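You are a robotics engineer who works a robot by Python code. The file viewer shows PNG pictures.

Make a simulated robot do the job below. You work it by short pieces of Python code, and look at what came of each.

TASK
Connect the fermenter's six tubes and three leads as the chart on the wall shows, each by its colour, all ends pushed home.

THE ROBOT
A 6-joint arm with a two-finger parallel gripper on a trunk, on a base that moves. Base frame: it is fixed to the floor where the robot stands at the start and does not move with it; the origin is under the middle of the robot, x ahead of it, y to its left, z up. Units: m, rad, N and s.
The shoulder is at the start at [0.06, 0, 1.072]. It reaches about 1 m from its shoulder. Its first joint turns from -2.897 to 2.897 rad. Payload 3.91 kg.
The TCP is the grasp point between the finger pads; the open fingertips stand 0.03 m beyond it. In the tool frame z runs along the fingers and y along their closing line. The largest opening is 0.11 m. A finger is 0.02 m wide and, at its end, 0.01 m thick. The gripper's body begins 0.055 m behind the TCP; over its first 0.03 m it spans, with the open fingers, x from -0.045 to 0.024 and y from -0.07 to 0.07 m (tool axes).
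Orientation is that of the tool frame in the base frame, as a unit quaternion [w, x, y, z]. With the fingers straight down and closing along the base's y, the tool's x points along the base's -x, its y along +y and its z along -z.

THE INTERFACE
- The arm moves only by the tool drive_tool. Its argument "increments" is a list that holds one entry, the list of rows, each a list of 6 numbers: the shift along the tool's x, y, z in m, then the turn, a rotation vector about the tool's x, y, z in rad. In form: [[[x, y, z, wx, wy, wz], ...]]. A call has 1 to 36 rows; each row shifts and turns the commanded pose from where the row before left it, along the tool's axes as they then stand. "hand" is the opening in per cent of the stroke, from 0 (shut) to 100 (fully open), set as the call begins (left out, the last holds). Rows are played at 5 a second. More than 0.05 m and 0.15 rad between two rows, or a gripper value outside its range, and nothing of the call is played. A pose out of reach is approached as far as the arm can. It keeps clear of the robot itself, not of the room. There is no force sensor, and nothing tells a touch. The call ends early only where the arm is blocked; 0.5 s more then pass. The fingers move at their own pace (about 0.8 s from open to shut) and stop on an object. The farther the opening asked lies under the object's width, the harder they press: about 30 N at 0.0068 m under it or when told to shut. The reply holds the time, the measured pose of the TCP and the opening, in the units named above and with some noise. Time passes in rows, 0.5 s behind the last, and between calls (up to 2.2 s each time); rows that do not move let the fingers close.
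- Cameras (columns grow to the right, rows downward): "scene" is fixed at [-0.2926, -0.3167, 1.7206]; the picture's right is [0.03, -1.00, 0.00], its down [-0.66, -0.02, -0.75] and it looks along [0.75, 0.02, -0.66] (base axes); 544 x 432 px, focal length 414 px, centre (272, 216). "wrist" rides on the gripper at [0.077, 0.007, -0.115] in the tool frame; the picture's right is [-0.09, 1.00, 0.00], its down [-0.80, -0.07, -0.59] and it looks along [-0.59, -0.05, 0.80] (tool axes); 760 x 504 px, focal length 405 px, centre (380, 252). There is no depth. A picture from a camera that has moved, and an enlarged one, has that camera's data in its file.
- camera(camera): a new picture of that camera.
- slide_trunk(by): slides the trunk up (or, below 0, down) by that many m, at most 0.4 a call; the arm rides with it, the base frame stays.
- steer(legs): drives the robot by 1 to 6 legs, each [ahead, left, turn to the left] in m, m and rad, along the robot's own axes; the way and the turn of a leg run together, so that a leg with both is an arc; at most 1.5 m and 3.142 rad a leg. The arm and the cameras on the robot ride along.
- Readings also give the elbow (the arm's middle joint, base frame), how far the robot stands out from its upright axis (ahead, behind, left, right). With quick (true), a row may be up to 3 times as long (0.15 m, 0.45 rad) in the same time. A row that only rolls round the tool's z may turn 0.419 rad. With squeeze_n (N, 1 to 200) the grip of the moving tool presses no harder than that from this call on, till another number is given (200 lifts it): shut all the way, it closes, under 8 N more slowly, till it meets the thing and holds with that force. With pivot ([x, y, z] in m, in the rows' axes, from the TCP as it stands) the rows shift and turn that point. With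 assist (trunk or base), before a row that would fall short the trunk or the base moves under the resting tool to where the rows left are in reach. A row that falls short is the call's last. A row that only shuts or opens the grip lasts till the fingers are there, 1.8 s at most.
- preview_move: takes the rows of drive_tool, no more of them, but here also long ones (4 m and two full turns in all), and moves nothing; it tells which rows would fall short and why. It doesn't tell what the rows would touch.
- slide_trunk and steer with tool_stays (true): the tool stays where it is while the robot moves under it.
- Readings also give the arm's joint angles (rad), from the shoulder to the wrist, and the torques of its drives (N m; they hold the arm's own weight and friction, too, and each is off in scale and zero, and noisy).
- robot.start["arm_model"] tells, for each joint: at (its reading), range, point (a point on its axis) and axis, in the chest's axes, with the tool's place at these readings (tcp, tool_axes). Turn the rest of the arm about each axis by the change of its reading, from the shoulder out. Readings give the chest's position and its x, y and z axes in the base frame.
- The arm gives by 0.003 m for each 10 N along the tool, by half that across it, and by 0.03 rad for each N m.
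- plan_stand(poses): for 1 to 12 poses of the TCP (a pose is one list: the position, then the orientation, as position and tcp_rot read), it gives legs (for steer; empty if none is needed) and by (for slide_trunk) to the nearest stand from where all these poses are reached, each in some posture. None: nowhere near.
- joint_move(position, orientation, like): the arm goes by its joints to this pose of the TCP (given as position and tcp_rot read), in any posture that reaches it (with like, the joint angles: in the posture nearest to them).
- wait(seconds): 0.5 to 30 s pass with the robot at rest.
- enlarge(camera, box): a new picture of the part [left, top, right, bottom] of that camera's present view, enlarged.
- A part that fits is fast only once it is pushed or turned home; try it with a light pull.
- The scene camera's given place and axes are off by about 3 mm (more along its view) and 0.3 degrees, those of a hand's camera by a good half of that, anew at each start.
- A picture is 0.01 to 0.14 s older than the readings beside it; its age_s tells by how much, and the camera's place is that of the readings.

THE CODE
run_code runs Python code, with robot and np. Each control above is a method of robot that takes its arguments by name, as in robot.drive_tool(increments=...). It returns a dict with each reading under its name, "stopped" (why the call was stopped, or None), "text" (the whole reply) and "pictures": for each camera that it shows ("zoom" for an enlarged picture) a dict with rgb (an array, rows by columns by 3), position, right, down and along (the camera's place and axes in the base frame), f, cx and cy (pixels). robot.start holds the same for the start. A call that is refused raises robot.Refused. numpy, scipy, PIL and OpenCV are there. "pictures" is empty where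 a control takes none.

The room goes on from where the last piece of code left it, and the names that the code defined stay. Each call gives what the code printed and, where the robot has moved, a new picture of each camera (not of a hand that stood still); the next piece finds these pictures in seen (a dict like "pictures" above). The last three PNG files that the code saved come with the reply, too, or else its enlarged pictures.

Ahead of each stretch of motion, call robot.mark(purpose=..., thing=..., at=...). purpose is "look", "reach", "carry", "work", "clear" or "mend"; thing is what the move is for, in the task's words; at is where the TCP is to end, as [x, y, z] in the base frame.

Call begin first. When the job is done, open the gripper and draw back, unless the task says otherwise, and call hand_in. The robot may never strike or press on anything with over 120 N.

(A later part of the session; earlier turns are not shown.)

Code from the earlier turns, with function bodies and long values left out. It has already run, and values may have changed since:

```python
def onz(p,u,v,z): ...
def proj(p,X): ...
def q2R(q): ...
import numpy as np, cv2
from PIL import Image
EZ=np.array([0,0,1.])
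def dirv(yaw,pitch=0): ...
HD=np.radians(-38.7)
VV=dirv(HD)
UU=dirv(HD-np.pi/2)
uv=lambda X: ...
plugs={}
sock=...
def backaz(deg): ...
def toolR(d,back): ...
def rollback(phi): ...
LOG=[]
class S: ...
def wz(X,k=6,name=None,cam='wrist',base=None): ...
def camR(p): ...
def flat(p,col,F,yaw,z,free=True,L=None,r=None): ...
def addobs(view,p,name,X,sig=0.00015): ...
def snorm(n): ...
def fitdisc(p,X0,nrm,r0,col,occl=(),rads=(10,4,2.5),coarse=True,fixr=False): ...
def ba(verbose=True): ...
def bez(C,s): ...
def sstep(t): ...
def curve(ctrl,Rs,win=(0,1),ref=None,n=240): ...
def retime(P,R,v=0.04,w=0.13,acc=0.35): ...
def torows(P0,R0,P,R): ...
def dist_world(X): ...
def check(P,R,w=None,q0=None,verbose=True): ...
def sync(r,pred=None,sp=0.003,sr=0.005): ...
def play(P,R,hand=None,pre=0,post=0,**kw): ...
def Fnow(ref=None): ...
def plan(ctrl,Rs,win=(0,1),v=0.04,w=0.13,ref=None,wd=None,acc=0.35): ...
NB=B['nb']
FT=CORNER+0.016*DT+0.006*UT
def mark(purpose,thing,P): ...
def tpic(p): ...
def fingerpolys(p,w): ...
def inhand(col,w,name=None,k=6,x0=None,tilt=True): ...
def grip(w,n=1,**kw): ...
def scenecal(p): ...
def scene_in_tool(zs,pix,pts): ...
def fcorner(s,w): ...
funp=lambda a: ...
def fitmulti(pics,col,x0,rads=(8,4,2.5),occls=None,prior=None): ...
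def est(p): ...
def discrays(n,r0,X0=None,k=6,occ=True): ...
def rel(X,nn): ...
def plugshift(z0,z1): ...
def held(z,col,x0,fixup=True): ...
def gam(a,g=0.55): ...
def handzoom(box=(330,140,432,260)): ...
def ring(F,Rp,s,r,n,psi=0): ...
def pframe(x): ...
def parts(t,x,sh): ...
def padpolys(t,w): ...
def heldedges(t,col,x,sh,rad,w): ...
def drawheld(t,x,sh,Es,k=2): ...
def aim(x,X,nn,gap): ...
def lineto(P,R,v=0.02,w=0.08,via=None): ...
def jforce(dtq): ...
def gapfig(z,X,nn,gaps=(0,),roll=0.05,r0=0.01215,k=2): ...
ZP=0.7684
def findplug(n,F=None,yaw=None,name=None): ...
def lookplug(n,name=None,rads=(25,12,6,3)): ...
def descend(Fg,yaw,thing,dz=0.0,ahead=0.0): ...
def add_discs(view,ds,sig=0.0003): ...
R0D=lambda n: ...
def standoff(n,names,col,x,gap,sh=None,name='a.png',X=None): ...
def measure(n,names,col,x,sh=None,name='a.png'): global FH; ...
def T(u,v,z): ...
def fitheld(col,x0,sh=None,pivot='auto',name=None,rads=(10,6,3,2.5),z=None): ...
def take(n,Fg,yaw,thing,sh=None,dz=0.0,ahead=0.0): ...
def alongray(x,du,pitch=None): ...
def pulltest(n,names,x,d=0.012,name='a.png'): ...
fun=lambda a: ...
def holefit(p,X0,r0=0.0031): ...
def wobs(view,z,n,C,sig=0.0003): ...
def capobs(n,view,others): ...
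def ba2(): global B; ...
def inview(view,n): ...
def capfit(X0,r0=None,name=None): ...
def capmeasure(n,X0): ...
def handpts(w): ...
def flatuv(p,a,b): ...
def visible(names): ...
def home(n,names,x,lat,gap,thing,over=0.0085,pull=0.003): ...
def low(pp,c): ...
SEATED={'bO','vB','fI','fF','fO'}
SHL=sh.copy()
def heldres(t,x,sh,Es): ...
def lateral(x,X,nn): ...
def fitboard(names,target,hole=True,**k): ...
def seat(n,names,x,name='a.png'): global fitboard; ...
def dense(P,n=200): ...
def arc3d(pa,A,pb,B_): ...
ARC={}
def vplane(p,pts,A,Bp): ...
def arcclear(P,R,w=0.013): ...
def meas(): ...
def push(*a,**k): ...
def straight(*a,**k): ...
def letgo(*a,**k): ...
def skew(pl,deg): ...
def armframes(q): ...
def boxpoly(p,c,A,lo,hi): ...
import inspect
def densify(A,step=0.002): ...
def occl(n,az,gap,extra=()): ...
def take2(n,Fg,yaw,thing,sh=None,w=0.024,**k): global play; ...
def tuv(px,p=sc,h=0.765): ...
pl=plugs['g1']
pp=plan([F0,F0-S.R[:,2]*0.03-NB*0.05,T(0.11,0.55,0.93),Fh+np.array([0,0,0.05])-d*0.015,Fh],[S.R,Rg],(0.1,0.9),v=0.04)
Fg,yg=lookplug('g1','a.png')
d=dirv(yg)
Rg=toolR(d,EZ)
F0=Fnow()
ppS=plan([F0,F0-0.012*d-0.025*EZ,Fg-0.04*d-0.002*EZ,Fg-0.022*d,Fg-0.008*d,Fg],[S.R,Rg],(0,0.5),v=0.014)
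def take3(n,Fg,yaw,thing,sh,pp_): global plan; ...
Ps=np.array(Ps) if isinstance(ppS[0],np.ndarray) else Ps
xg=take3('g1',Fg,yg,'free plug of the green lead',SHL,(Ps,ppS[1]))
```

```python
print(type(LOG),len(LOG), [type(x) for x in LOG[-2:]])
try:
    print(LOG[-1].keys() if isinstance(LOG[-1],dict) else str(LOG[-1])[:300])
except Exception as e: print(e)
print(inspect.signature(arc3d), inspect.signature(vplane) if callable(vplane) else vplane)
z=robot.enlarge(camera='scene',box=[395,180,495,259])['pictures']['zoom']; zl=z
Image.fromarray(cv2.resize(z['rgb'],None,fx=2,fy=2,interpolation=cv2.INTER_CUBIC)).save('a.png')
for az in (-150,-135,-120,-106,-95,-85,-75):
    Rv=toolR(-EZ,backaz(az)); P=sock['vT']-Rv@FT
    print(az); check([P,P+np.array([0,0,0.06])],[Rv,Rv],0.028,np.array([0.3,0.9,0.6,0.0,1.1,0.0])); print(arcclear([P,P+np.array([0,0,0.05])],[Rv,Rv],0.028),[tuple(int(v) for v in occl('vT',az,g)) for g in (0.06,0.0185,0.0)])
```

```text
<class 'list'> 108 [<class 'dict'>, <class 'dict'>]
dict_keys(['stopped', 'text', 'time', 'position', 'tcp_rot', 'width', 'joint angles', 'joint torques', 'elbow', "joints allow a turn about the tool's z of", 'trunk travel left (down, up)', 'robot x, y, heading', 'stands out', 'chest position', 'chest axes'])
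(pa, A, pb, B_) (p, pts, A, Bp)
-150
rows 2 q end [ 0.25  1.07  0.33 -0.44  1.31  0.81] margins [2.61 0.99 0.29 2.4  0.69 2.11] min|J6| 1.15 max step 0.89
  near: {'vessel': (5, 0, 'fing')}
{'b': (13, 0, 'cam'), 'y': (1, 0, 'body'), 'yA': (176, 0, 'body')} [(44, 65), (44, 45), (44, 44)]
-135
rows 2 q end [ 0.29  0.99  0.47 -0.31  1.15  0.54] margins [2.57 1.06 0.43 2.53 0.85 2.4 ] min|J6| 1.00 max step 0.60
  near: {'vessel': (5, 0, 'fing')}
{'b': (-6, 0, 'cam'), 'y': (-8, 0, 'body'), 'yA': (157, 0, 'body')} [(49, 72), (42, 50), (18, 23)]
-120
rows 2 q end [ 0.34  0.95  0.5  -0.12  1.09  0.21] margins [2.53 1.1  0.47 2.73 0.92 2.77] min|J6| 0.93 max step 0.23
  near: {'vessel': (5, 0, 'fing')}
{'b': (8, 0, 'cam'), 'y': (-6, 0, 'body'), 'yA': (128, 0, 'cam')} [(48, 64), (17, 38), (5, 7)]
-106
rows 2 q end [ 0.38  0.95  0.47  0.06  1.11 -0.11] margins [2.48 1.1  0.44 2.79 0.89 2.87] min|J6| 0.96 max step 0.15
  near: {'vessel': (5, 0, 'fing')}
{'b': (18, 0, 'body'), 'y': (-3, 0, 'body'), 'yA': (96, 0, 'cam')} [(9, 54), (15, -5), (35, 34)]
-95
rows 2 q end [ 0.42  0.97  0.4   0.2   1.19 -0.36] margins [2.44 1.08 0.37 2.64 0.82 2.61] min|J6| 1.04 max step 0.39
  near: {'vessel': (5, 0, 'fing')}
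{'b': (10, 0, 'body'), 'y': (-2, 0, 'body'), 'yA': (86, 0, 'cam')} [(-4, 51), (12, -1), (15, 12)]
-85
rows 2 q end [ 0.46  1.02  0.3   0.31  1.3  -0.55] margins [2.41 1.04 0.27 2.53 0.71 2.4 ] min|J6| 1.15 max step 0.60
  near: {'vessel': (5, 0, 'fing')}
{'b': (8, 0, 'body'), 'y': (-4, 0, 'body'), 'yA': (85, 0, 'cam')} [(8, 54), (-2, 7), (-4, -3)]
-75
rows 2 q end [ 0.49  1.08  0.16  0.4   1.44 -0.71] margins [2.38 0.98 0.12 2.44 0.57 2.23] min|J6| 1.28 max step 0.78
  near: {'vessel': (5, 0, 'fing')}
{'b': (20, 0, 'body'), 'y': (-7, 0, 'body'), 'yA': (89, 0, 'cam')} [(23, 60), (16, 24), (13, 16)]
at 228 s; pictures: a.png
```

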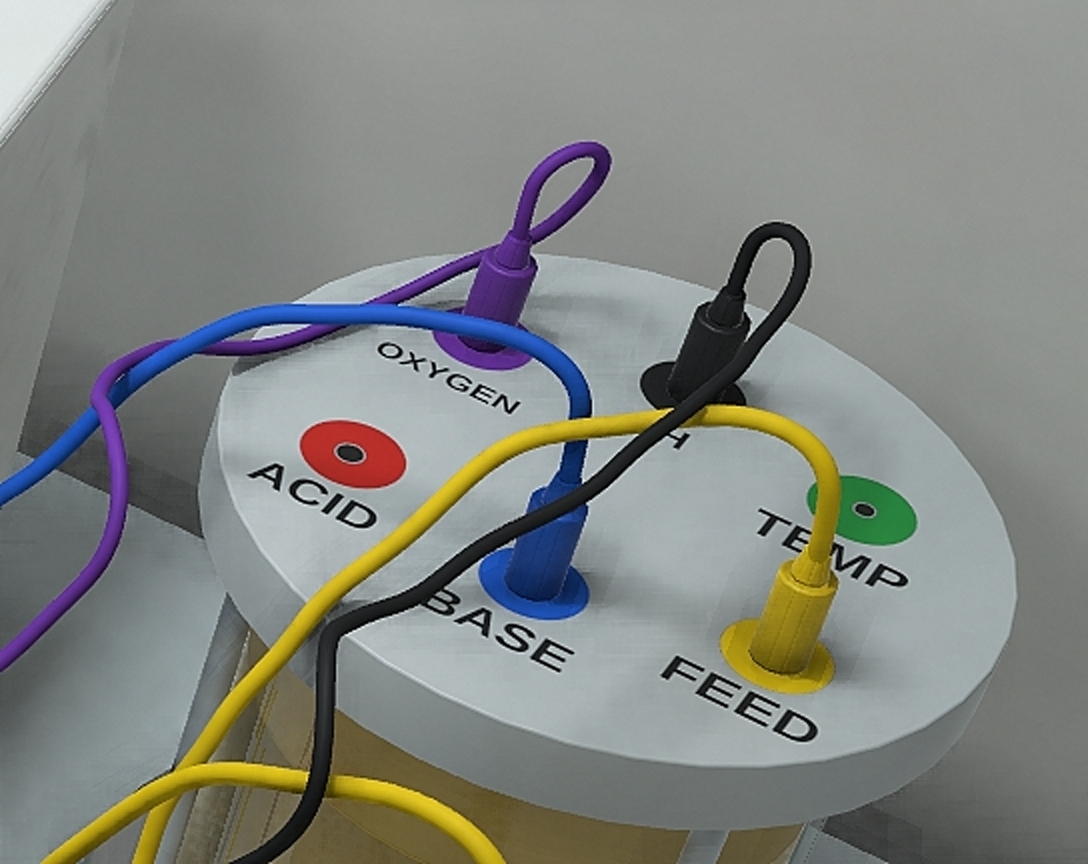

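```python
L_=[l for l in LOG if abs(l['time']-200.6)<0.15][-1]
Pq=np.array(L_['position']); Rq=q2R(L_['tcp_rot']); Rcw=Rq@S.Rc
pw=dict(position=Pq+Rq@S.c,right=Rcw[:,0],down=Rcw[:,1],along=Rcw[:,2],f=404.8,cx=380,cy=252)
print(proj(pw,sock['vT']),proj(pw,sock['vP']))
Wk=np.array([(381,162),(385,190),(372,206),(350,206),(310,188),(270,175),(230,158),(190,132),(130,95),(60,45),(0,5)],float)
Sk=np.array([(730,290),(745,250),(775,228),(803,255),(790,305),(740,365),(680,415),(610,475),(540,515),(470,560),(420,597),(335,630),(325,720),(318,790),(290,840)],float)/2
ps=scenecal(zl)
def d2(A,n=400):
    s=np.r_[0,np.cumsum(np.linalg.norm(np.diff(A,axis=0),axis=1))]; t=np.linspace(0,s[-1],n)
    return np.stack([np.interp(t,s,A[:,i]) for i in range(2)],1)
Wd=d2(Wk); out=[]
for sp in Sk:
    hs=np.linspace(0.97,1.09,241); Xs=np.array([onz(ps,sp[0],sp[1],h) for h in hs])
    pr=np.array([proj(pw,x)[:2] for x in Xs]); D=np.linalg.norm(pr[:,None]-Wd[None],axis=2).min(1)
    i=D.argmin(); print(sp*2,np.round(uv(Xs[i]),3),round(hs[i],3),round(D[i],1),np.round(pr[i])); out.append(Xs[i])
```

```text
[289.0984 125.1965] [375.2913 108.0874]
[730. 290.] [0.273 0.912] 1.03 0.2 [313. 189.]
[745. 250.] [0.265 0.958] 1.008 0.3 [384. 182.]
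[775. 228.] [0.27  0.957] 1.019 0.2 [375. 202.]
[803. 255.] [0.279 0.947] 1.022 0.4 [349. 206.]
[790. 305.] [0.284 0.929] 1.02 0.4 [318. 191.]
[740. 365.] [0.284 0.892] 1.026 0.5 [257. 169.]
[680. 415.] [0.281 0.862] 1.028 0.6 [193. 135.]
[610. 475.] [0.277 0.832] 1.028 0.4 [97. 71.]
[540. 515.] [0.27 0.81] 1.026 18.4 [  3. -13.]
[470. 560.] [0.26  0.807] 1.008 125.4 [  25. -118.]
[420. 597.] [0.252 0.808] 0.991 208.0 [  68. -192.]
[335. 630.] [0.236 0.808] 0.97 335.2 [ 127. -305.]
[325. 720.] [0.247 0.779] 0.97 517.0 [-104. -501.]
[318. 790.] [0.256 0.756] 0.97 843.0 [-391. -742.]
[290. 840.] [0.286 0.614] 1.09 869.2 [1221.  429.]
at 228 s; pictures: none, as the robot has not moved
```

```python
ARC['k']=np.array([sock['vP']+EZ*0.035]+out[1:8]+[T(0.272,0.80,1.03),T(0.27,0.76,1.03),T(0.27,0.72,1.04),T(0.27,0.68,1.07)])
for az in (-135,-125,-116,-112,-108,-104,-100,-95,-80,-75):
    Rv=toolR(-EZ,backaz(az)); P=sock['vT']-Rv@FT
    print(az,{k:v[0] for k,v in arcclear([P,P+np.array([0,0,0.02])],[Rv,Rv],0.013).items()},[tuple(int(v) for v in occl('vT',az,g)) for g in (0.07,0.06,0.05,0.04,0.025,0.0185,0.0)])
```

```text
-135 {'b': -6, 'y': -8, 'yA': 157, 'k': -12} [(11, 39), (15, 30), (19, 21), (24, 10), (32, -1), (36, 8), (18, 23)]
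-125 {'b': 1, 'y': -6, 'yA': 142, 'k': -10} [(3, 39), (7, 32), (12, 23), (17, 13), (13, -4), (3, 5), (2, -4)]
-116 {'b': 13, 'y': -5, 'yA': 117, 'k': -8} [(-1, 40), (-4, 33), (-3, 26), (1, 18), (10, 1), (14, -4), (-5, -1)]
-112 {'b': 19, 'y': -4, 'yA': 108, 'k': -6} [(6, 40), (3, 34), (0, 28), (-4, 20), (-2, 7), (-8, -1), (13, 8)]
-108 {'b': 19, 'y': -3, 'yA': 99, 'k': -7} [(13, 40), (11, 34), (6, 29), (-1, 24), (-1, 6), (-2, -5), (-3, -7)]
-104 {'b': 17, 'y': -2, 'yA': 93, 'k': -7} [(12, 41), (5, 35), (-3, 30), (-2, 26), (13, -1), (17, 0), (13, 14)]
-100 {'b': 14, 'y': -2, 'yA': 88, 'k': -8} [(6, 41), (0, 35), (-5, 31), (4, 23), (21, -3), (22, 2), (24, 22)]
-95 {'b': 10, 'y': -2, 'yA': 86, 'k': -1} [(3, 42), (-4, 36), (-2, 32), (4, 22), (11, -3), (12, -1), (15, 12)]
-80 {'b': 13, 'y': -5, 'yA': 85, 'k': -1} [(17, 46), (15, 39), (13, 34), (11, 33), (9, 21), (7, 15), (3, 7)]
-75 {'b': 20, 'y': -7, 'yA': 89, 'k': -2} [(25, 48), (23, 40), (22, 36), (20, 35), (17, 27), (16, 24), (13, 16)]
at 228 s; pictures: none, as the robot has not moved
```

```python
ARC['k2']=np.array([sock['pH']-NB*0.035,T(0.09,0.72,0.93),T(0.13,0.695,0.93),T(0.18,0.68,0.96),T(0.24,0.66,1.02),T(0.27,0.68,1.07)])
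Rv=toolR(-EZ,backaz(-102)); Fv=sock['vT']+EZ*0.072
F0=Fnow()
pp=plan([F0,F0+np.array([0,0,0.10])-0.025*UU-0.02*VV,T(0.07,0.55,1.10),T(0.19,0.72,1.22),Fv+EZ*0.11,Fv],[S.R,Rv],(0.05,0.8),v=0.045)
low(pp,2); print(arcclear(*pp,0.013)); print(arcclear(pp[0][3:],pp[1][3:],0.013))
```

```text
rows 26 q end [ 0.4   0.96  0.41  0.12  1.17 -0.2 ] margins [2.05 1.1  0.34 1.75 0.71 2.17] min|J6| 1.14 max step 0.15
  near: {'table': (16, 0, 'fing')}
[(((0.13), (0.6)), (0.78)), (((0.12), (0.6)), (0.85)), (((0.12), (0.6)), (0.91)), (((0.12), (0.61)), (0.95)), (((0.13), (0.62)), (0.99)), (((0.14), (0.64)), (1.02)), (((0.15), (0.66)), (1.06)), (((0.16), (0.69)), (1.08)), (((0.18), (0.72)), (1.11)), (((0.21), (0.77)), (1.13)), (((0.26), (0.84)), (1.13)), (((0.3), (0.91)), (1.1)), (((0.32), (0.94)), (1.05))]
{'b': (69, 25, 'body'), 'y': (53, 25, 'fing'), 'yA': (-10, 5, 'body'), 'k': (18, 25, 'fing'), 'k2': (39, 6, 'body')}
{'b': (69, 22, 'body'), 'y': (53, 22, 'fing'), 'yA': (-10, 2, 'body'), 'k': (18, 22, 'fing'), 'k2': (39, 3, 'body')}
at 228 s; pictures: scene, wrist
```

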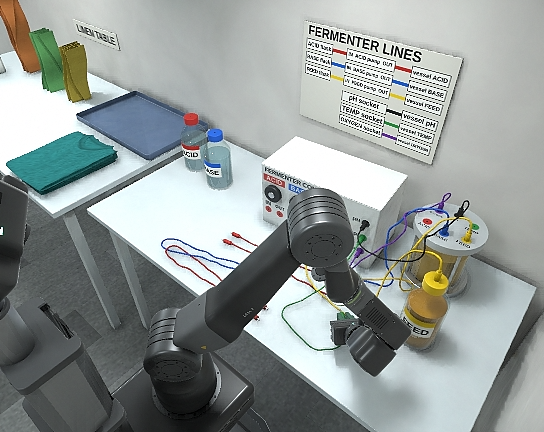

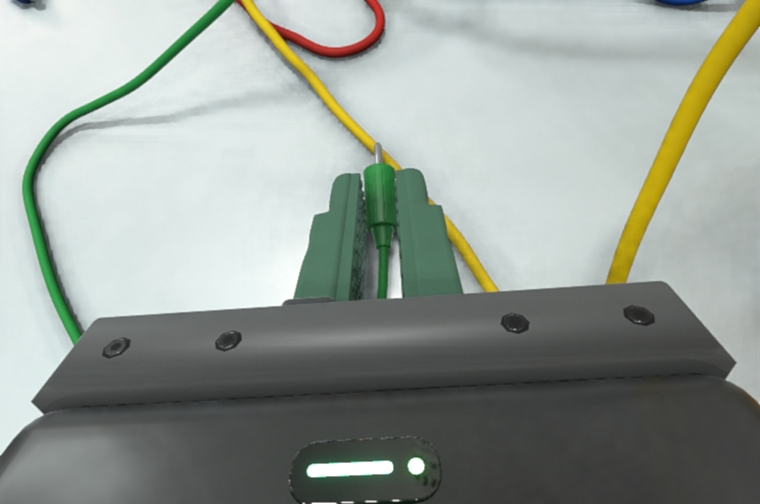

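```python
pp=plan([F0,F0+np.array([0,0,0.09])-0.05*UU-0.03*VV,T(0.03,0.53,1.10),T(0.17,0.70,1.24),Fv+EZ*0.11,Fv],[S.R,Rv],(0.03,0.8),v=0.046)
low(pp,2); print(arcclear(*pp,0.013)); print(arcclear(pp[0][2:],pp[1][2:],0.013))
```

```text
rows 26 q end [ 0.4   0.96  0.41  0.12  1.17 -0.2 ] margins [2.05 1.1  0.35 1.75 0.74 2.21] min|J6| 1.14 max step 0.15
  near: {'table': (15, 0, 'fing')}
[(((0.13), (0.6)), (0.78)), (((0.11), (0.59)), (0.85)), (((0.1), (0.59)), (0.9)), (((0.1), (0.6)), (0.95)), (((0.11), (0.61)), (0.99)), (((0.11), (0.62)), (1.02)), (((0.13), (0.64)), (1.06)), (((0.14), (0.67)), (1.09)), (((0.17), (0.71)), (1.11)), (((0.2), (0.76)), (1.13)), (((0.25), (0.84)), (1.13)), (((0.29), (0.91)), (1.1)), (((0.32), (0.94)), (1.05))]
{'b': (69, 25, 'body'), 'y': (53, 25, 'fing'), 'yA': (-1, 0, 'body'), 'k': (18, 25, 'fing'), 'k2': (57, 6, 'body')}
{'b': (69, 23, 'body'), 'y': (53, 23, 'fing'), 'yA': (6, 2, 'body'), 'k': (18, 23, 'fing'), 'k2': (57, 4, 'body')}
at 228 s; pictures: scene, wrist
```

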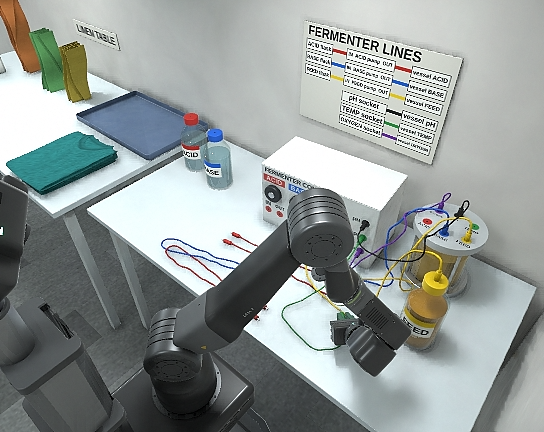

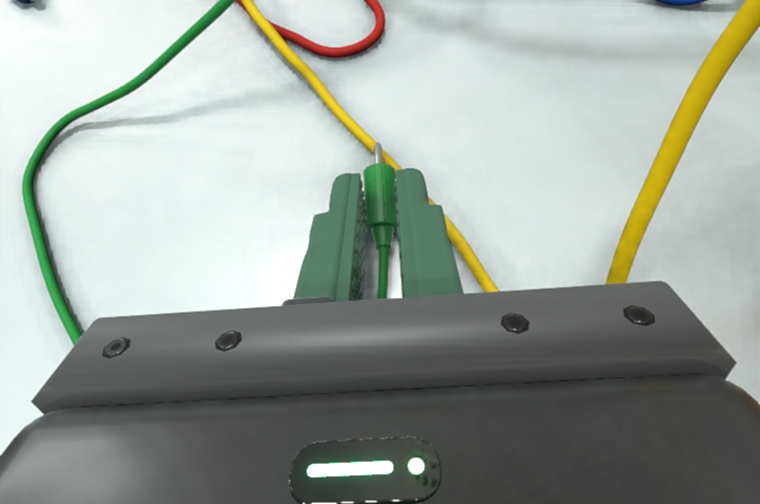

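```python
mark('carry','green lead plug to the vessel TEMP port',pp[0][-1])
r=play(*pp)
xh=fitheld('green',xg,SHL,name='b.png')
FH=pframe(xh)[0]
X,_=fitboard([],'vT'); print(X-sock['vT'])
zz_=wz(X,5,'a.png',base=est(S.pic))
```

```text
t=233.9 w=0.0118 read-pred mm [-0.9 -1.4 -1.5] cam-pred [-0.3 -0.8 -0.8] rot mrad [ 4.8 -1.3 -4.6] [ 4.3  1.4 -4.2] q [ 0.4   0.96  0.4   0.12  1.18 -0.2 ]
  held: ahead 1.90 side 0.12 up -0.15 yaw 1 pitch -16 roll -270 | tip up -0.37 pivot up 0.18 bias -0.12 res 0.20
  board ['vP', 'vT'] shift [1.7 0.7 0.3] rot [-0. -0.  3.] rms 0.14
  ring off side -0.46 up -0.54 r 2.60 n 60 res 0.03
[0.0017 0.     0.0003]
at 234 s; pictures: scene, wrist, b.png, a.png
```

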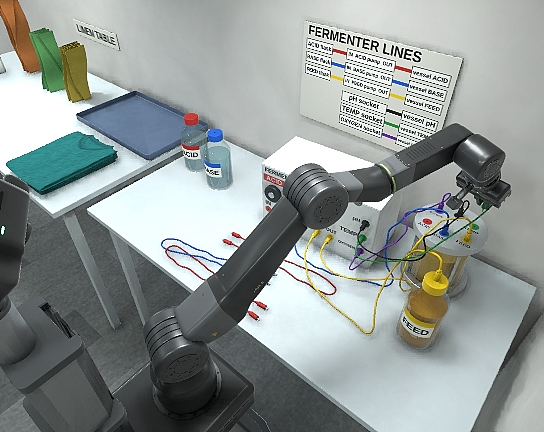

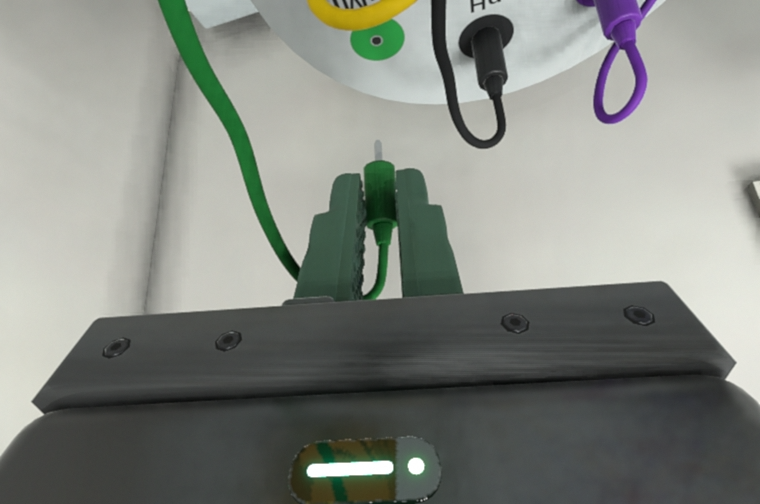

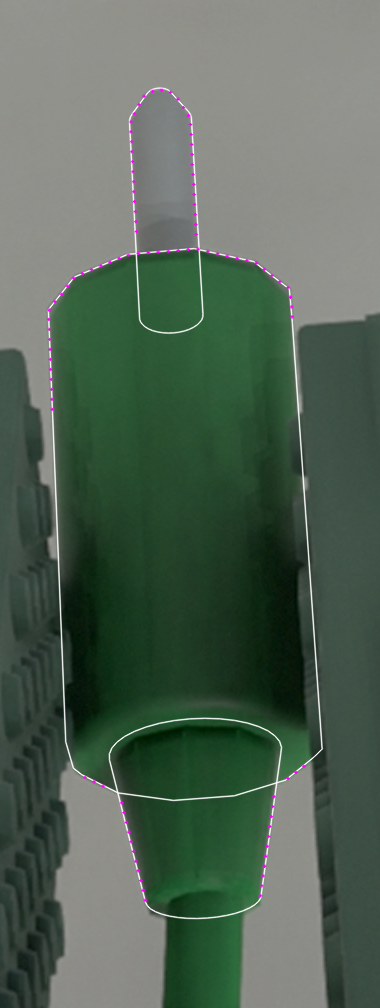

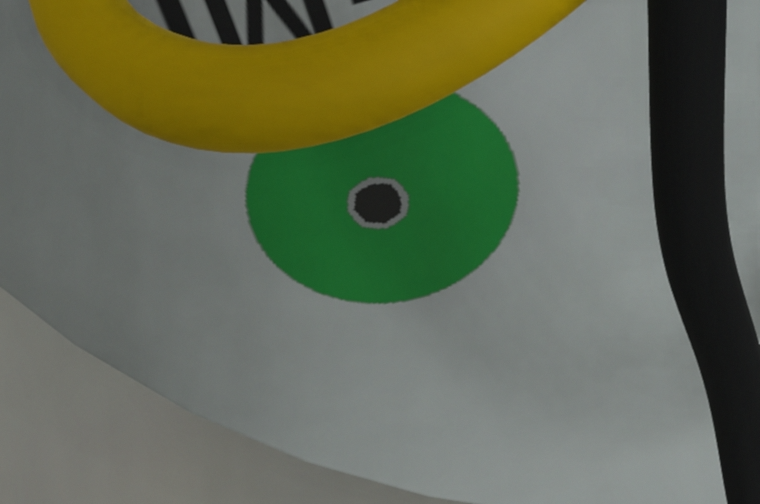

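```python
z=robot.enlarge(camera='scene',box=[340,180,510,315])['pictures']['zoom']
Image.fromarray(cv2.resize(z['rgb'],None,fx=2,fy=2,interpolation=cv2.INTER_CUBIC)).save('a.png')
z=robot.enlarge(camera='scene',box=[340,205,430,276])['pictures']['zoom']
Image.fromarray(cv2.resize(z['rgb'],None,fx=1.6,fy=1.6,interpolation=cv2.INTER_CUBIC)).save('b.png')
print(S.tq)
```

```text
[ -0.1  -27.69 -11.28  -0.79  -0.55   0.17]
at 234 s; pictures: a.png, b.png
```

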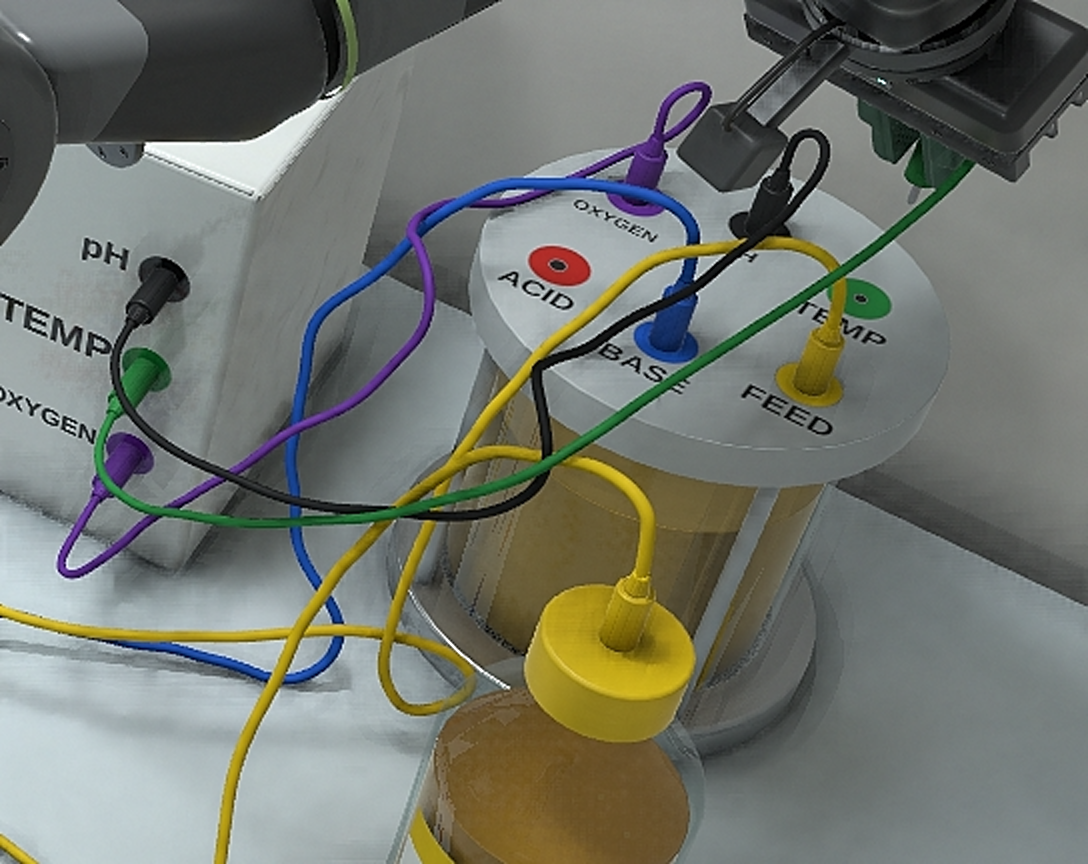

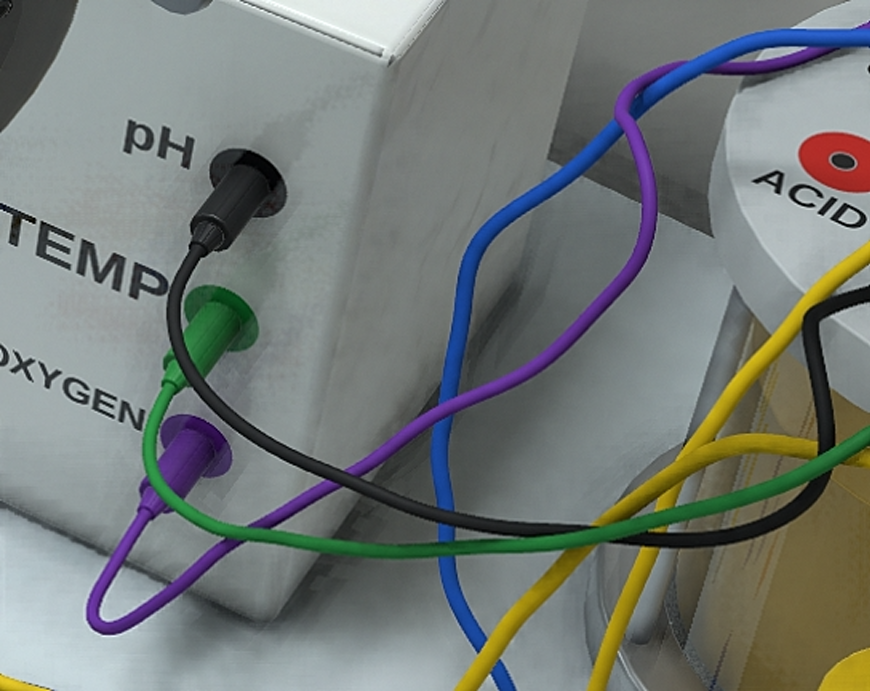

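```python
xh0=xh.copy(); xh=alongray(xh0,-0.0006); FH=pframe(xh)[0]
X0=X.copy()
xm,X,lat,gap=standoff('vT',[],'green',xh,0.0185,SHL,X=X)
print(xm,xh0,lat,gap,X-X0)
```

```text
rows 5 q end [ 0.39  0.97  0.53  0.11  1.06 -0.21] margins [2.46 1.09 0.39 2.75 0.85 2.79] min|J6| 1.06 max step 0.03
  near: {'vessel': (26, 4, 'fing')}
  t=235.3 w=0.0117 read-pred mm [0.3 0.4 0.1] cam-pred [-0.6  0.9 -0.6] rot mrad [-2.7 -1.8  1.9] [-4.3 -1.8 -1.2] q [ 0.4   0.97  0.53  0.11  1.05 -0.21]
  held: ahead 2.12 side 0.10 up -0.32 yaw -0 pitch -17 roll -264 | tip up -0.56 pivot up 0.04 bias -0.20 res 0.23
  board ['vO', 'vP', 'vT'] shift [1.6 1.7 0.2] rot [2. 0. 2.] rms 0.15
  ring off side -0.45 up -0.61 r 2.59 n 60 res 0.03
  tip off: side 0.45 up 0.05  gap 18.65  tilt 4 mrad tq [ -0.19 -28.11 -11.07  -0.76  -0.51   0.16]
[ 0.0021  0.0001 -0.0003 -0.0005 -0.0172 -0.264 ] [ 0.0019  0.0001 -0.0001  0.0008 -0.0156 -0.2704] [0.0003 0.0003 0.    ] 0.018654750082623073 [-0.      0.0009 -0.0001]
at 235 s; pictures: scene, wrist, a.png
```

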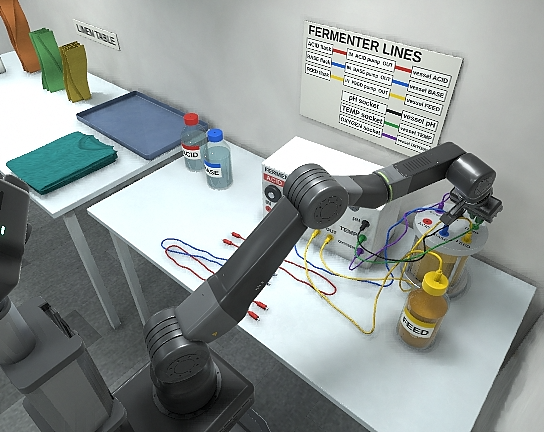

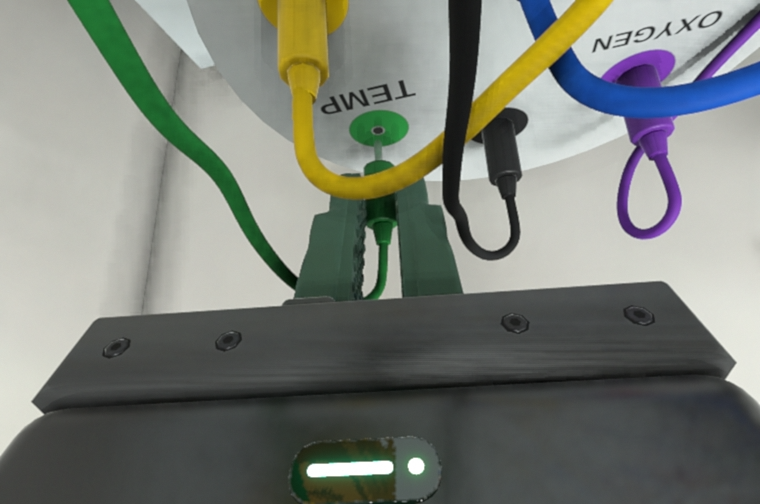

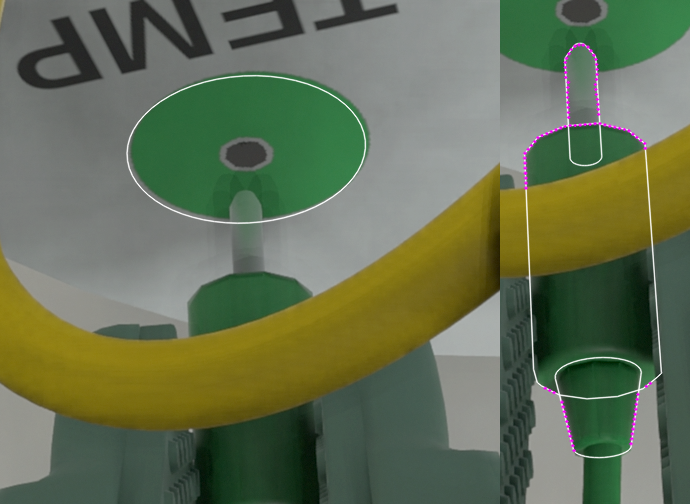

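```python
xh=alongray(xh0,-0.0006); lat,gap=lateral(xh,X,snorm('vT')); print(lat,gap)
ok=home('vT',[],xh,lat,gap,'green lead plug in the vessel TEMP port',over=0.008)
print(ok)
```

```text
[0.     0.0006 0.    ] 0.018519632301618016
  t=237.5 w=0.0117 read-pred mm [-1.   1.2  8.4] cam-pred [-1.4  0.1  7.4] rot mrad [-15.5  -8.9  -1.9] [-14.7  -8.2  -1.1] q [ 0.4   0.97  0.58  0.12  0.99 -0.22]
  board ['vF', 'vO', 'vT'] shift [ 0.8  1.4 -0.1] rot [-4. -1. -1.] rms 0.08
  unslipped gap 0.52 side 0.30 up 0.20 | force along 13.8 [  0.1  -1.2 -13.8]
  t=238.3 w=0.0117 read-pred mm [ 0.1 -1.1 -9.9] cam-pred [  0.1  -1.4 -10.9] rot mrad [21.4 13.   2.3] [20.5 12.7 -0.9] q [ 0.4   0.97  0.56  0.12  1.03 -0.21]
  board ['vF', 'vO', 'vT'] shift [0.6 0.7 0.4] rot [-4. -0. -0.] rms 0.07
  unslipped gap 0.56 side 0.30 up -0.14 | force along -2.9 [ 1.4 -2.4  2.9]
  hand moved back 1.1 mm
True
at 238 s; pictures: scene, wrist, a.png
```

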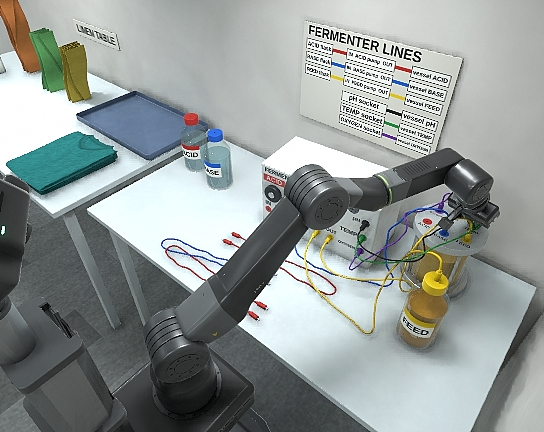

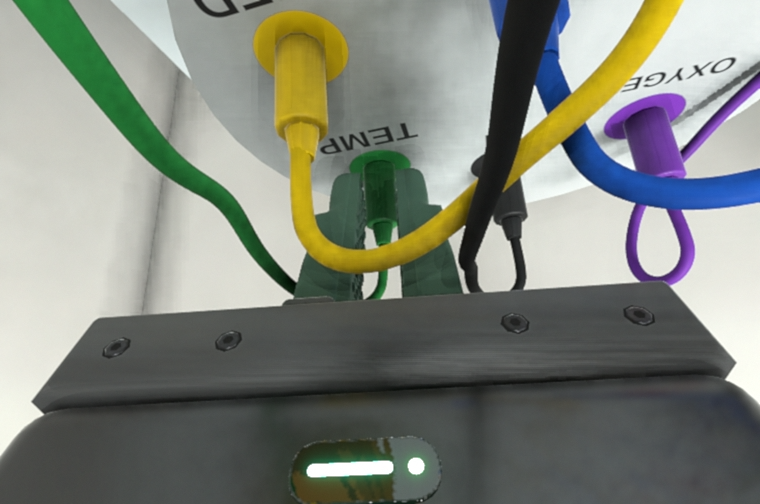

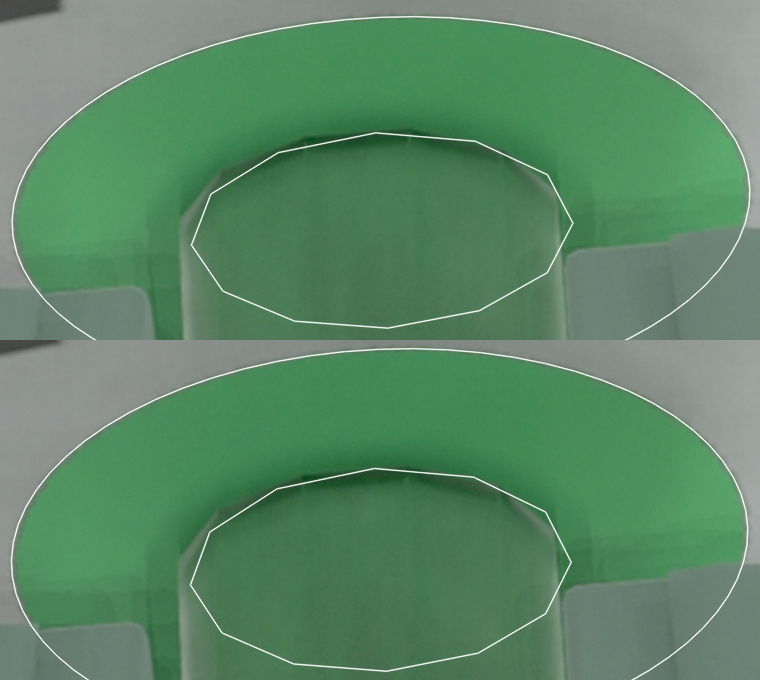

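```python
SEATED.add('vT')
letgo('green lead plug in the vessel TEMP port',0.07)
z=robot.enlarge(camera='scene',box=[145,205,305,332])['pictures']['zoom']; zs=z
Image.fromarray(cv2.resize(z['rgb'],None,fx=2,fy=2,interpolation=cv2.INTER_CUBIC)).save('a.png')
z=robot.enlarge(camera='scene',box=[340,180,510,315])['pictures']['zoom']; zl=z
Image.fromarray(cv2.resize(z['rgb'],None,fx=2,fy=2,interpolation=cv2.INTER_CUBIC)).save('b.png')
```

```text
t=240.7 w=0.0281 read-pred mm [1.2 0.7 4.1] cam-pred [0.3 2.3 2.8] rot mrad [-5.8  0.4 -0.6] [-6.9  0.2 -0.8] q [ 0.4   0.84  0.64  0.12  1.08 -0.22]
at 241 s; pictures: scene, wrist, a.png, b.png
```

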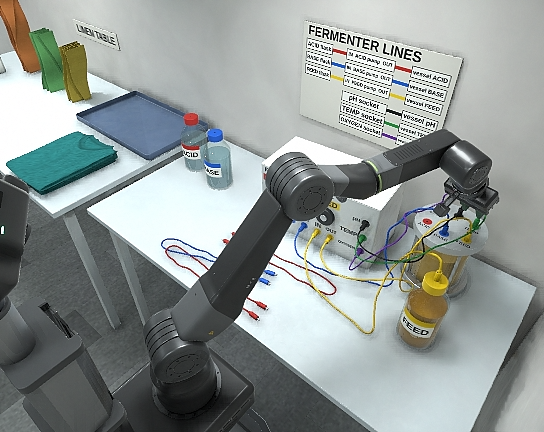

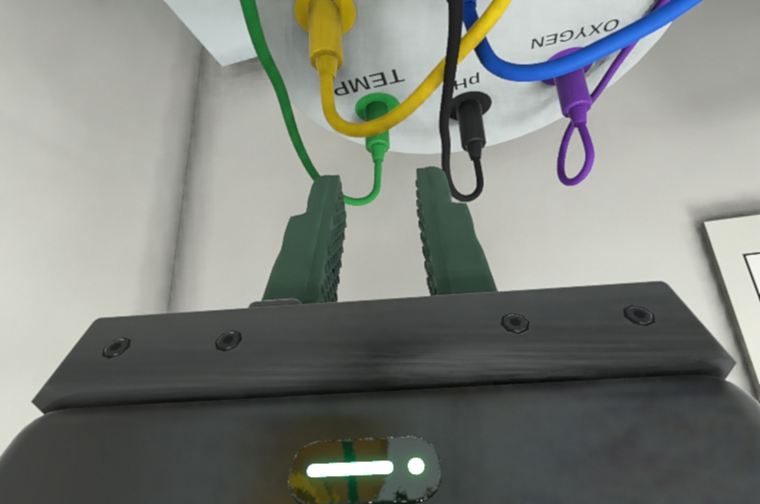

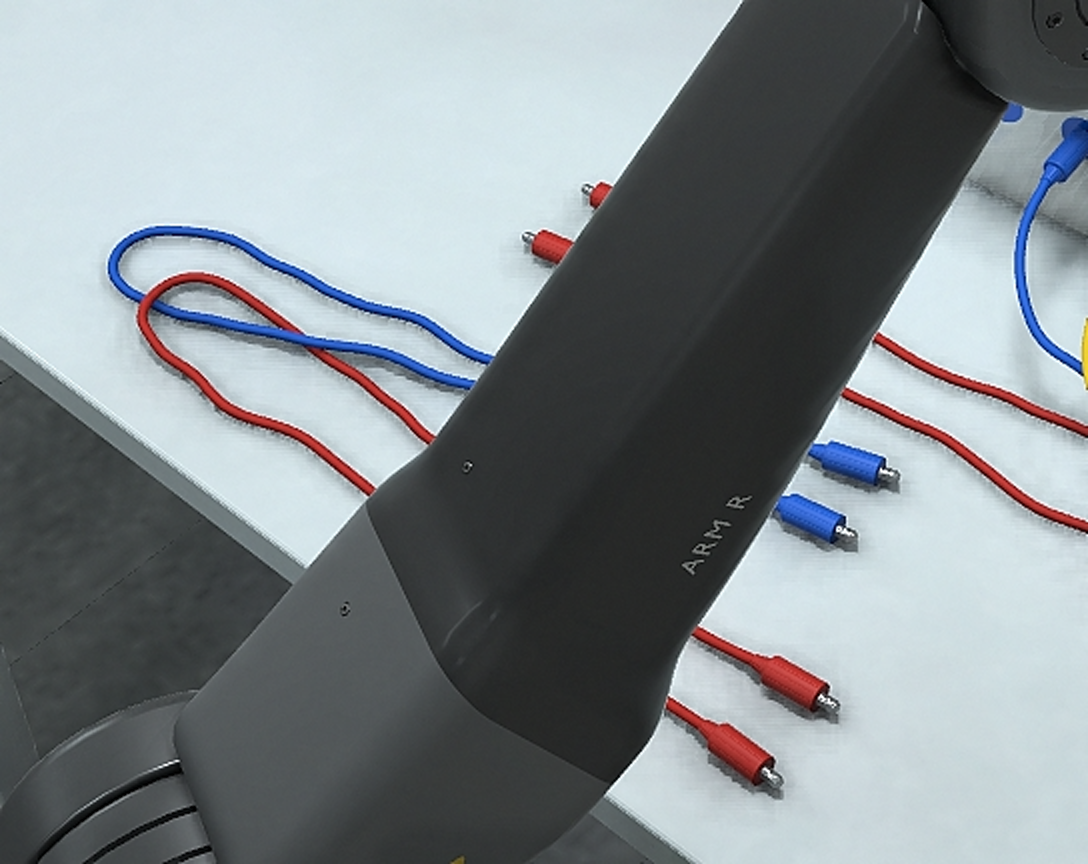

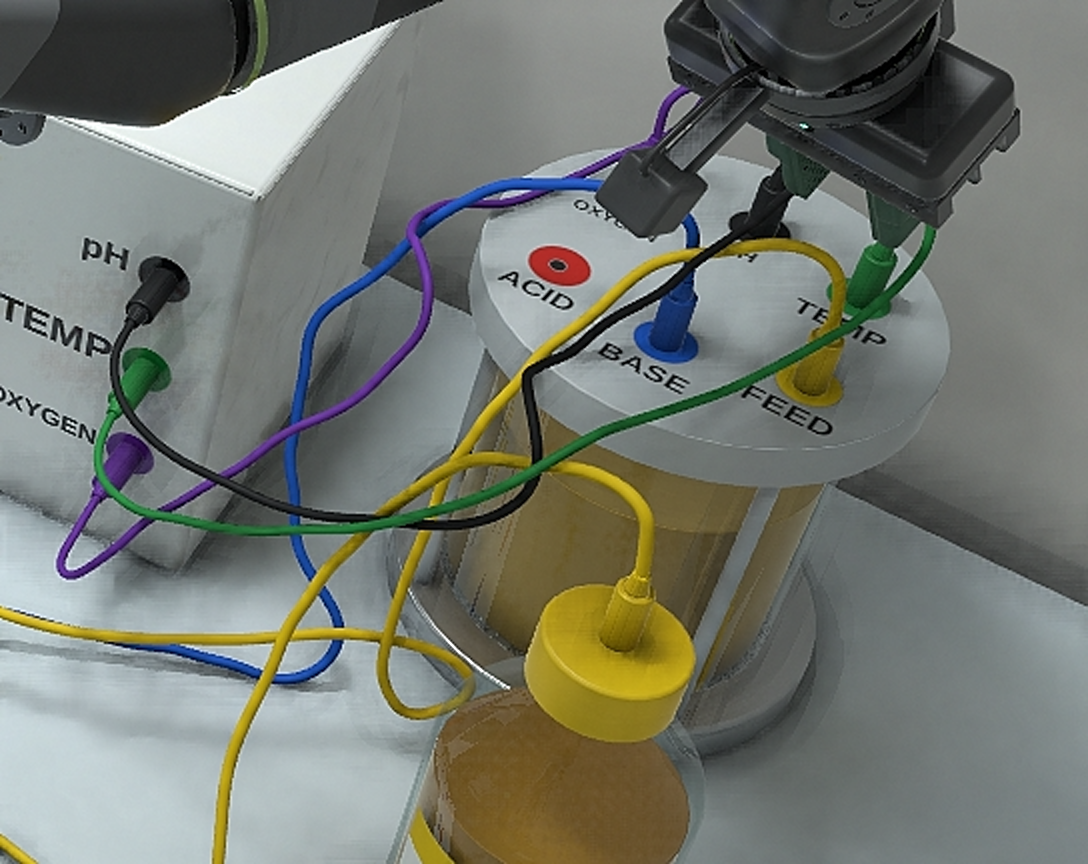

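```python
z=robot.enlarge(camera='scene',box=[152,225,222,280])['pictures']['zoom']
Image.fromarray(cv2.resize(z['rgb'],None,fx=2,fy=2,interpolation=cv2.INTER_CUBIC)).save('a.png')
pc=scenecal(zs)
for nm,px in [('bU',(112,265)),('rU',(150,295)),('x1',(160,305)),('x2',(315,345)),('rnear',(300,435)),('rfar',(430,440)),('bnear',(470,385)),('bfar',(490,358))]:
    print(nm,np.round(uv(onz(pc,px[0]/2,px[1]/2,0.765)),3))
```

```text
bU [-0.462  0.455]
rU [-0.432  0.454]
x1 [-0.423  0.453]
x2 [-0.348  0.483]
rnear [-0.311  0.442]
rfar [-0.264  0.478]
bnear [-0.275  0.513]
bfar [-0.28  0.53]
at 241 s; pictures: a.png
```

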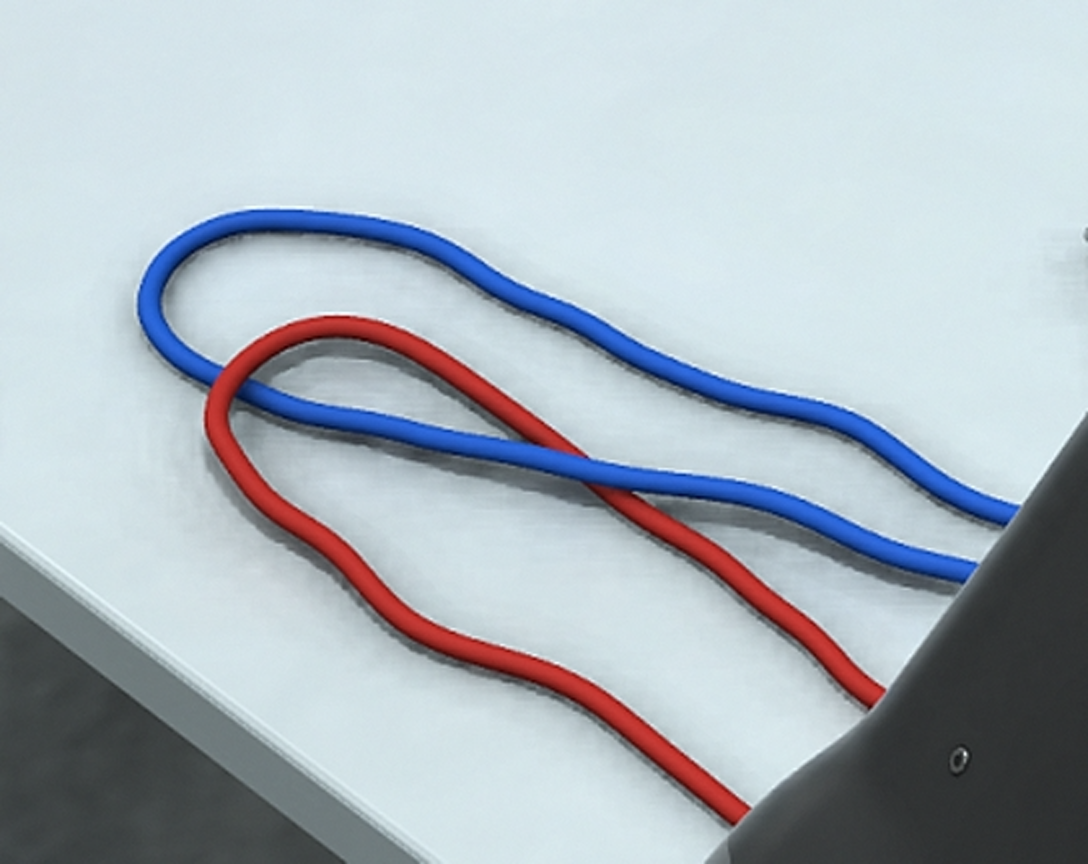

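```python
S.pin=0.0095
pc=scenecal(zs)
F2,y2=flatuv(pc,(536/2,241/2),(572/2,253/2))
F1=onz(pc,594/2,193/2,ZP); print(uv(F1))
plugs['rB2'].update(F=F2,yaw=y2); plugs['rB1'].update(F=F1,yaw=HD+np.radians(85))
pl=plugs['rB1']; Rg=toolR(dirv(pl['yaw']),EZ)
check([pl['F']-Rg@FT],[Rg],0.024,np.array([0,0.7,1.8,1.0,1.2,0.6]))
for ro in (0,-10,-20,-25,-30,-40):
    Rb=toolR(NB,rollback(ro)); P=sock['aO']-Rb@FT
    print(ro); check([P-NB*0.055,P],[Rb,Rb],0.028,np.array([-0.1,0.6,1.7,1.2,0.3,1.5]))
```

```text
uv [-0.3159  0.596 ] yaw 67.1 (table 105.8)
[-0.3181  0.638 ]
rows 1 q end [-0.22  0.84  1.62  1.35  0.93  0.85] margins [2.65 1.22 1.03 1.51 1.08 2.15] min|J6| 0.93 max step 0.35
  near: {'table': (0, 0, 'fing'), 'pumps': (44, 0, 'arm')}
0
rows 2 q end [-0.26  0.71  1.93  3.46  0.46 -0.19] margins [ 2.57  1.35  0.58 -0.6   1.45  2.81] min|J6| 0.46 max step 2.25
  near: {'unit': (5, 1, 'fing'), 'pumps': (19, 1, 'fing')}
-10
rows 2 q end [-0.19  0.7   1.89  3.1   0.41  0.23] margins [ 2.65  1.36  0.61 -0.28  1.49  2.77] min|J6| 0.41 max step 1.94
  near: {'unit': (5, 1, 'fing'), 'pumps': (15, 1, 'fing')}
-20
rows 2 q end [-0.14  0.7   1.85  2.76  0.42  0.66] margins [2.72 1.36 0.64 0.02 1.47 2.34] min|J6| 0.42 max step 1.64
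  near: {'table': (50, 0, 'fing'), 'unit': (5, 1, 'fing'), 'pumps': (13, 1, 'fing')}
-25
rows 2 q end [-0.12  0.7   1.83  2.63  0.46  0.84] margins [2.74 1.36 0.65 0.14 1.44 2.16] min|J6| 0.46 max step 1.52
  near: {'table': (48, 0, 'fing'), 'unit': (5, 1, 'fing'), 'pumps': (12, 1, 'fing')}
-30
rows 2 q end [-0.1   0.71  1.83  2.53  0.5   0.99] margins [2.76 1.35 0.66 0.24 1.4  2.01] min|J6| 0.50 max step 1.43
  near: {'table': (46, 0, 'fing'), 'unit': (5, 1, 'fing'), 'pumps': (12, 1, 'fing')}
-40
rows 2 q end [-0.07  0.74  1.82  2.41  0.62  1.22] margins [2.8  1.32 0.67 0.37 1.28 1.79] min|J6| 0.62 max step 1.29
  near: {'table': (38, 0, 'body'), 'unit': (5, 1, 'fing'), 'pumps': (11, 1, 'fing')}
at 241 s; pictures: none, as the robot has not moved
```

```python
ARC['g']=np.array([sock['vT']+EZ*0.035,T(0.325,0.95,1.025),T(0.34,0.93,1.02),T(0.33,0.85,1.02),T(0.30,0.75,1.04),T(0.27,0.67,1.06),T(0.2,0.64,1.0),T(0.12,0.67,0.91),T(0.08,0.73,0.88)])
F0=Fnow(); print(uv(F0),F0)
pl=plugs['rB1']; Rg=toolR(dirv(pl['yaw']),EZ); Fh=pl['F']+np.array([0,0,0.035])
pp=plan([F0,F0+EZ*0.13-S.R[:,2]*0.03,T(0.10,0.70,1.22),T(-0.27,0.58,1.05),Fh+np.array([0,0,0.08]),Fh],[S.R,Rg],(0.15,0.9),v=0.048)
low(pp,2); print(arcclear(*pp,0.028)); print(arcclear(pp[0][2:],pp[1][2:],0.028))
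```

```text
[0.3054 0.9036] [ 0.5143 -0.8034  1.0262]
rows 22 q end [-0.22  0.76  1.62  1.3   0.94  0.95] margins [2.46 1.24 0.6  1.56 0.49 1.74] min|J6| 0.94 max step 0.15
  near: {'table': (35, 21, 'fing')}
[(((0.3), (0.9)), (1.04)), (((0.26), (0.86)), (1.1)), (((0.18), (0.81)), (1.12)), (((0.1), (0.76)), (1.12)), (((0.02), (0.72)), (1.11)), (((-0.05), (0.69)), (1.08)), (((-0.11), (0.67)), (1.05)), (((-0.18), (0.65)), (1.01)), (((-0.24), (0.64)), (0.96)), (((-0.3), (0.63)), (0.88)), (((-0.32), (0.64)), (0.82))]
{'b': (41, 0, 'fing'), 'y': (21, 0, 'fing'), 'yA': (94, 0, 'cam'), 'k': (19, 0, 'fing'), 'k2': (72, 0, 'cam'), 'g': (25, 0, 'fing')}
{'b': (63, 0, 'fing'), 'y': (61, 0, 'fing'), 'yA': (122, 0, 'cam'), 'k': (70, 0, 'fing'), 'k2': (101, 0, 'cam'), 'g': (85, 0, 'fing')}
at 241 s; pictures: scene, wrist
```

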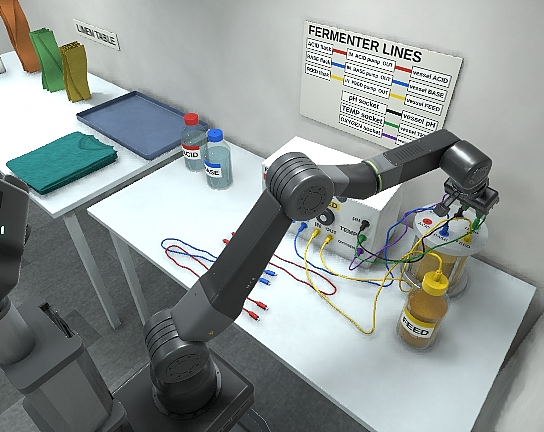

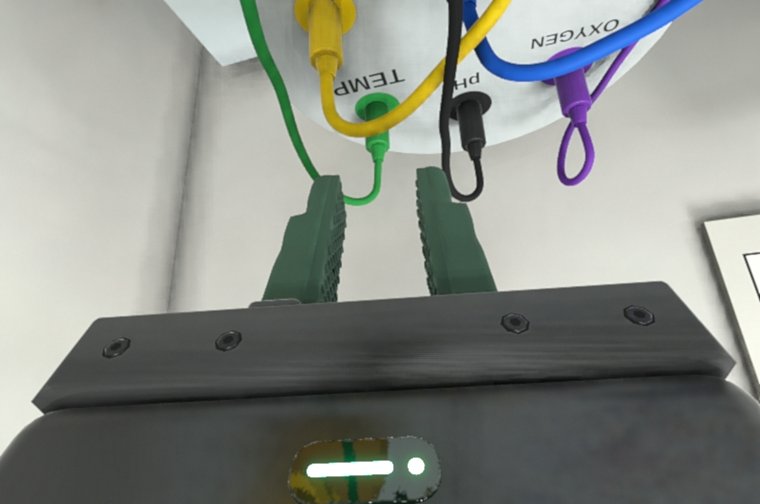

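```python
mark('reach','plug of a red tube',pl['F']-Rg@FT)
r=play(*pp,hand=0.024)
Fg,yg=lookplug('rB1','a.png')
print(Fg,yg,uv(Fg),np.degrees(yg-HD))
```

```text
t=246.0 w=0.0238 read-pred mm [-0.6 -0.2 -1.3] cam-pred [-0.7 -0.2 -0.4] rot mrad [-4.  -5.1 -0.2] [-2.1 -3.4  2.5] q [-0.22  0.76  1.62  1.3   0.95  0.94]
rB1 wrist-scene [ 0.5 -3.7] -7.6 fit 1.37 n 156 L,r [25.09  6.49]
[ 0.6973 -0.1544  0.7684] 0.6759594088206606 [-0.3155  0.6407] 77.42962124758206
at 246 s; pictures: scene, wrist, a.png
```

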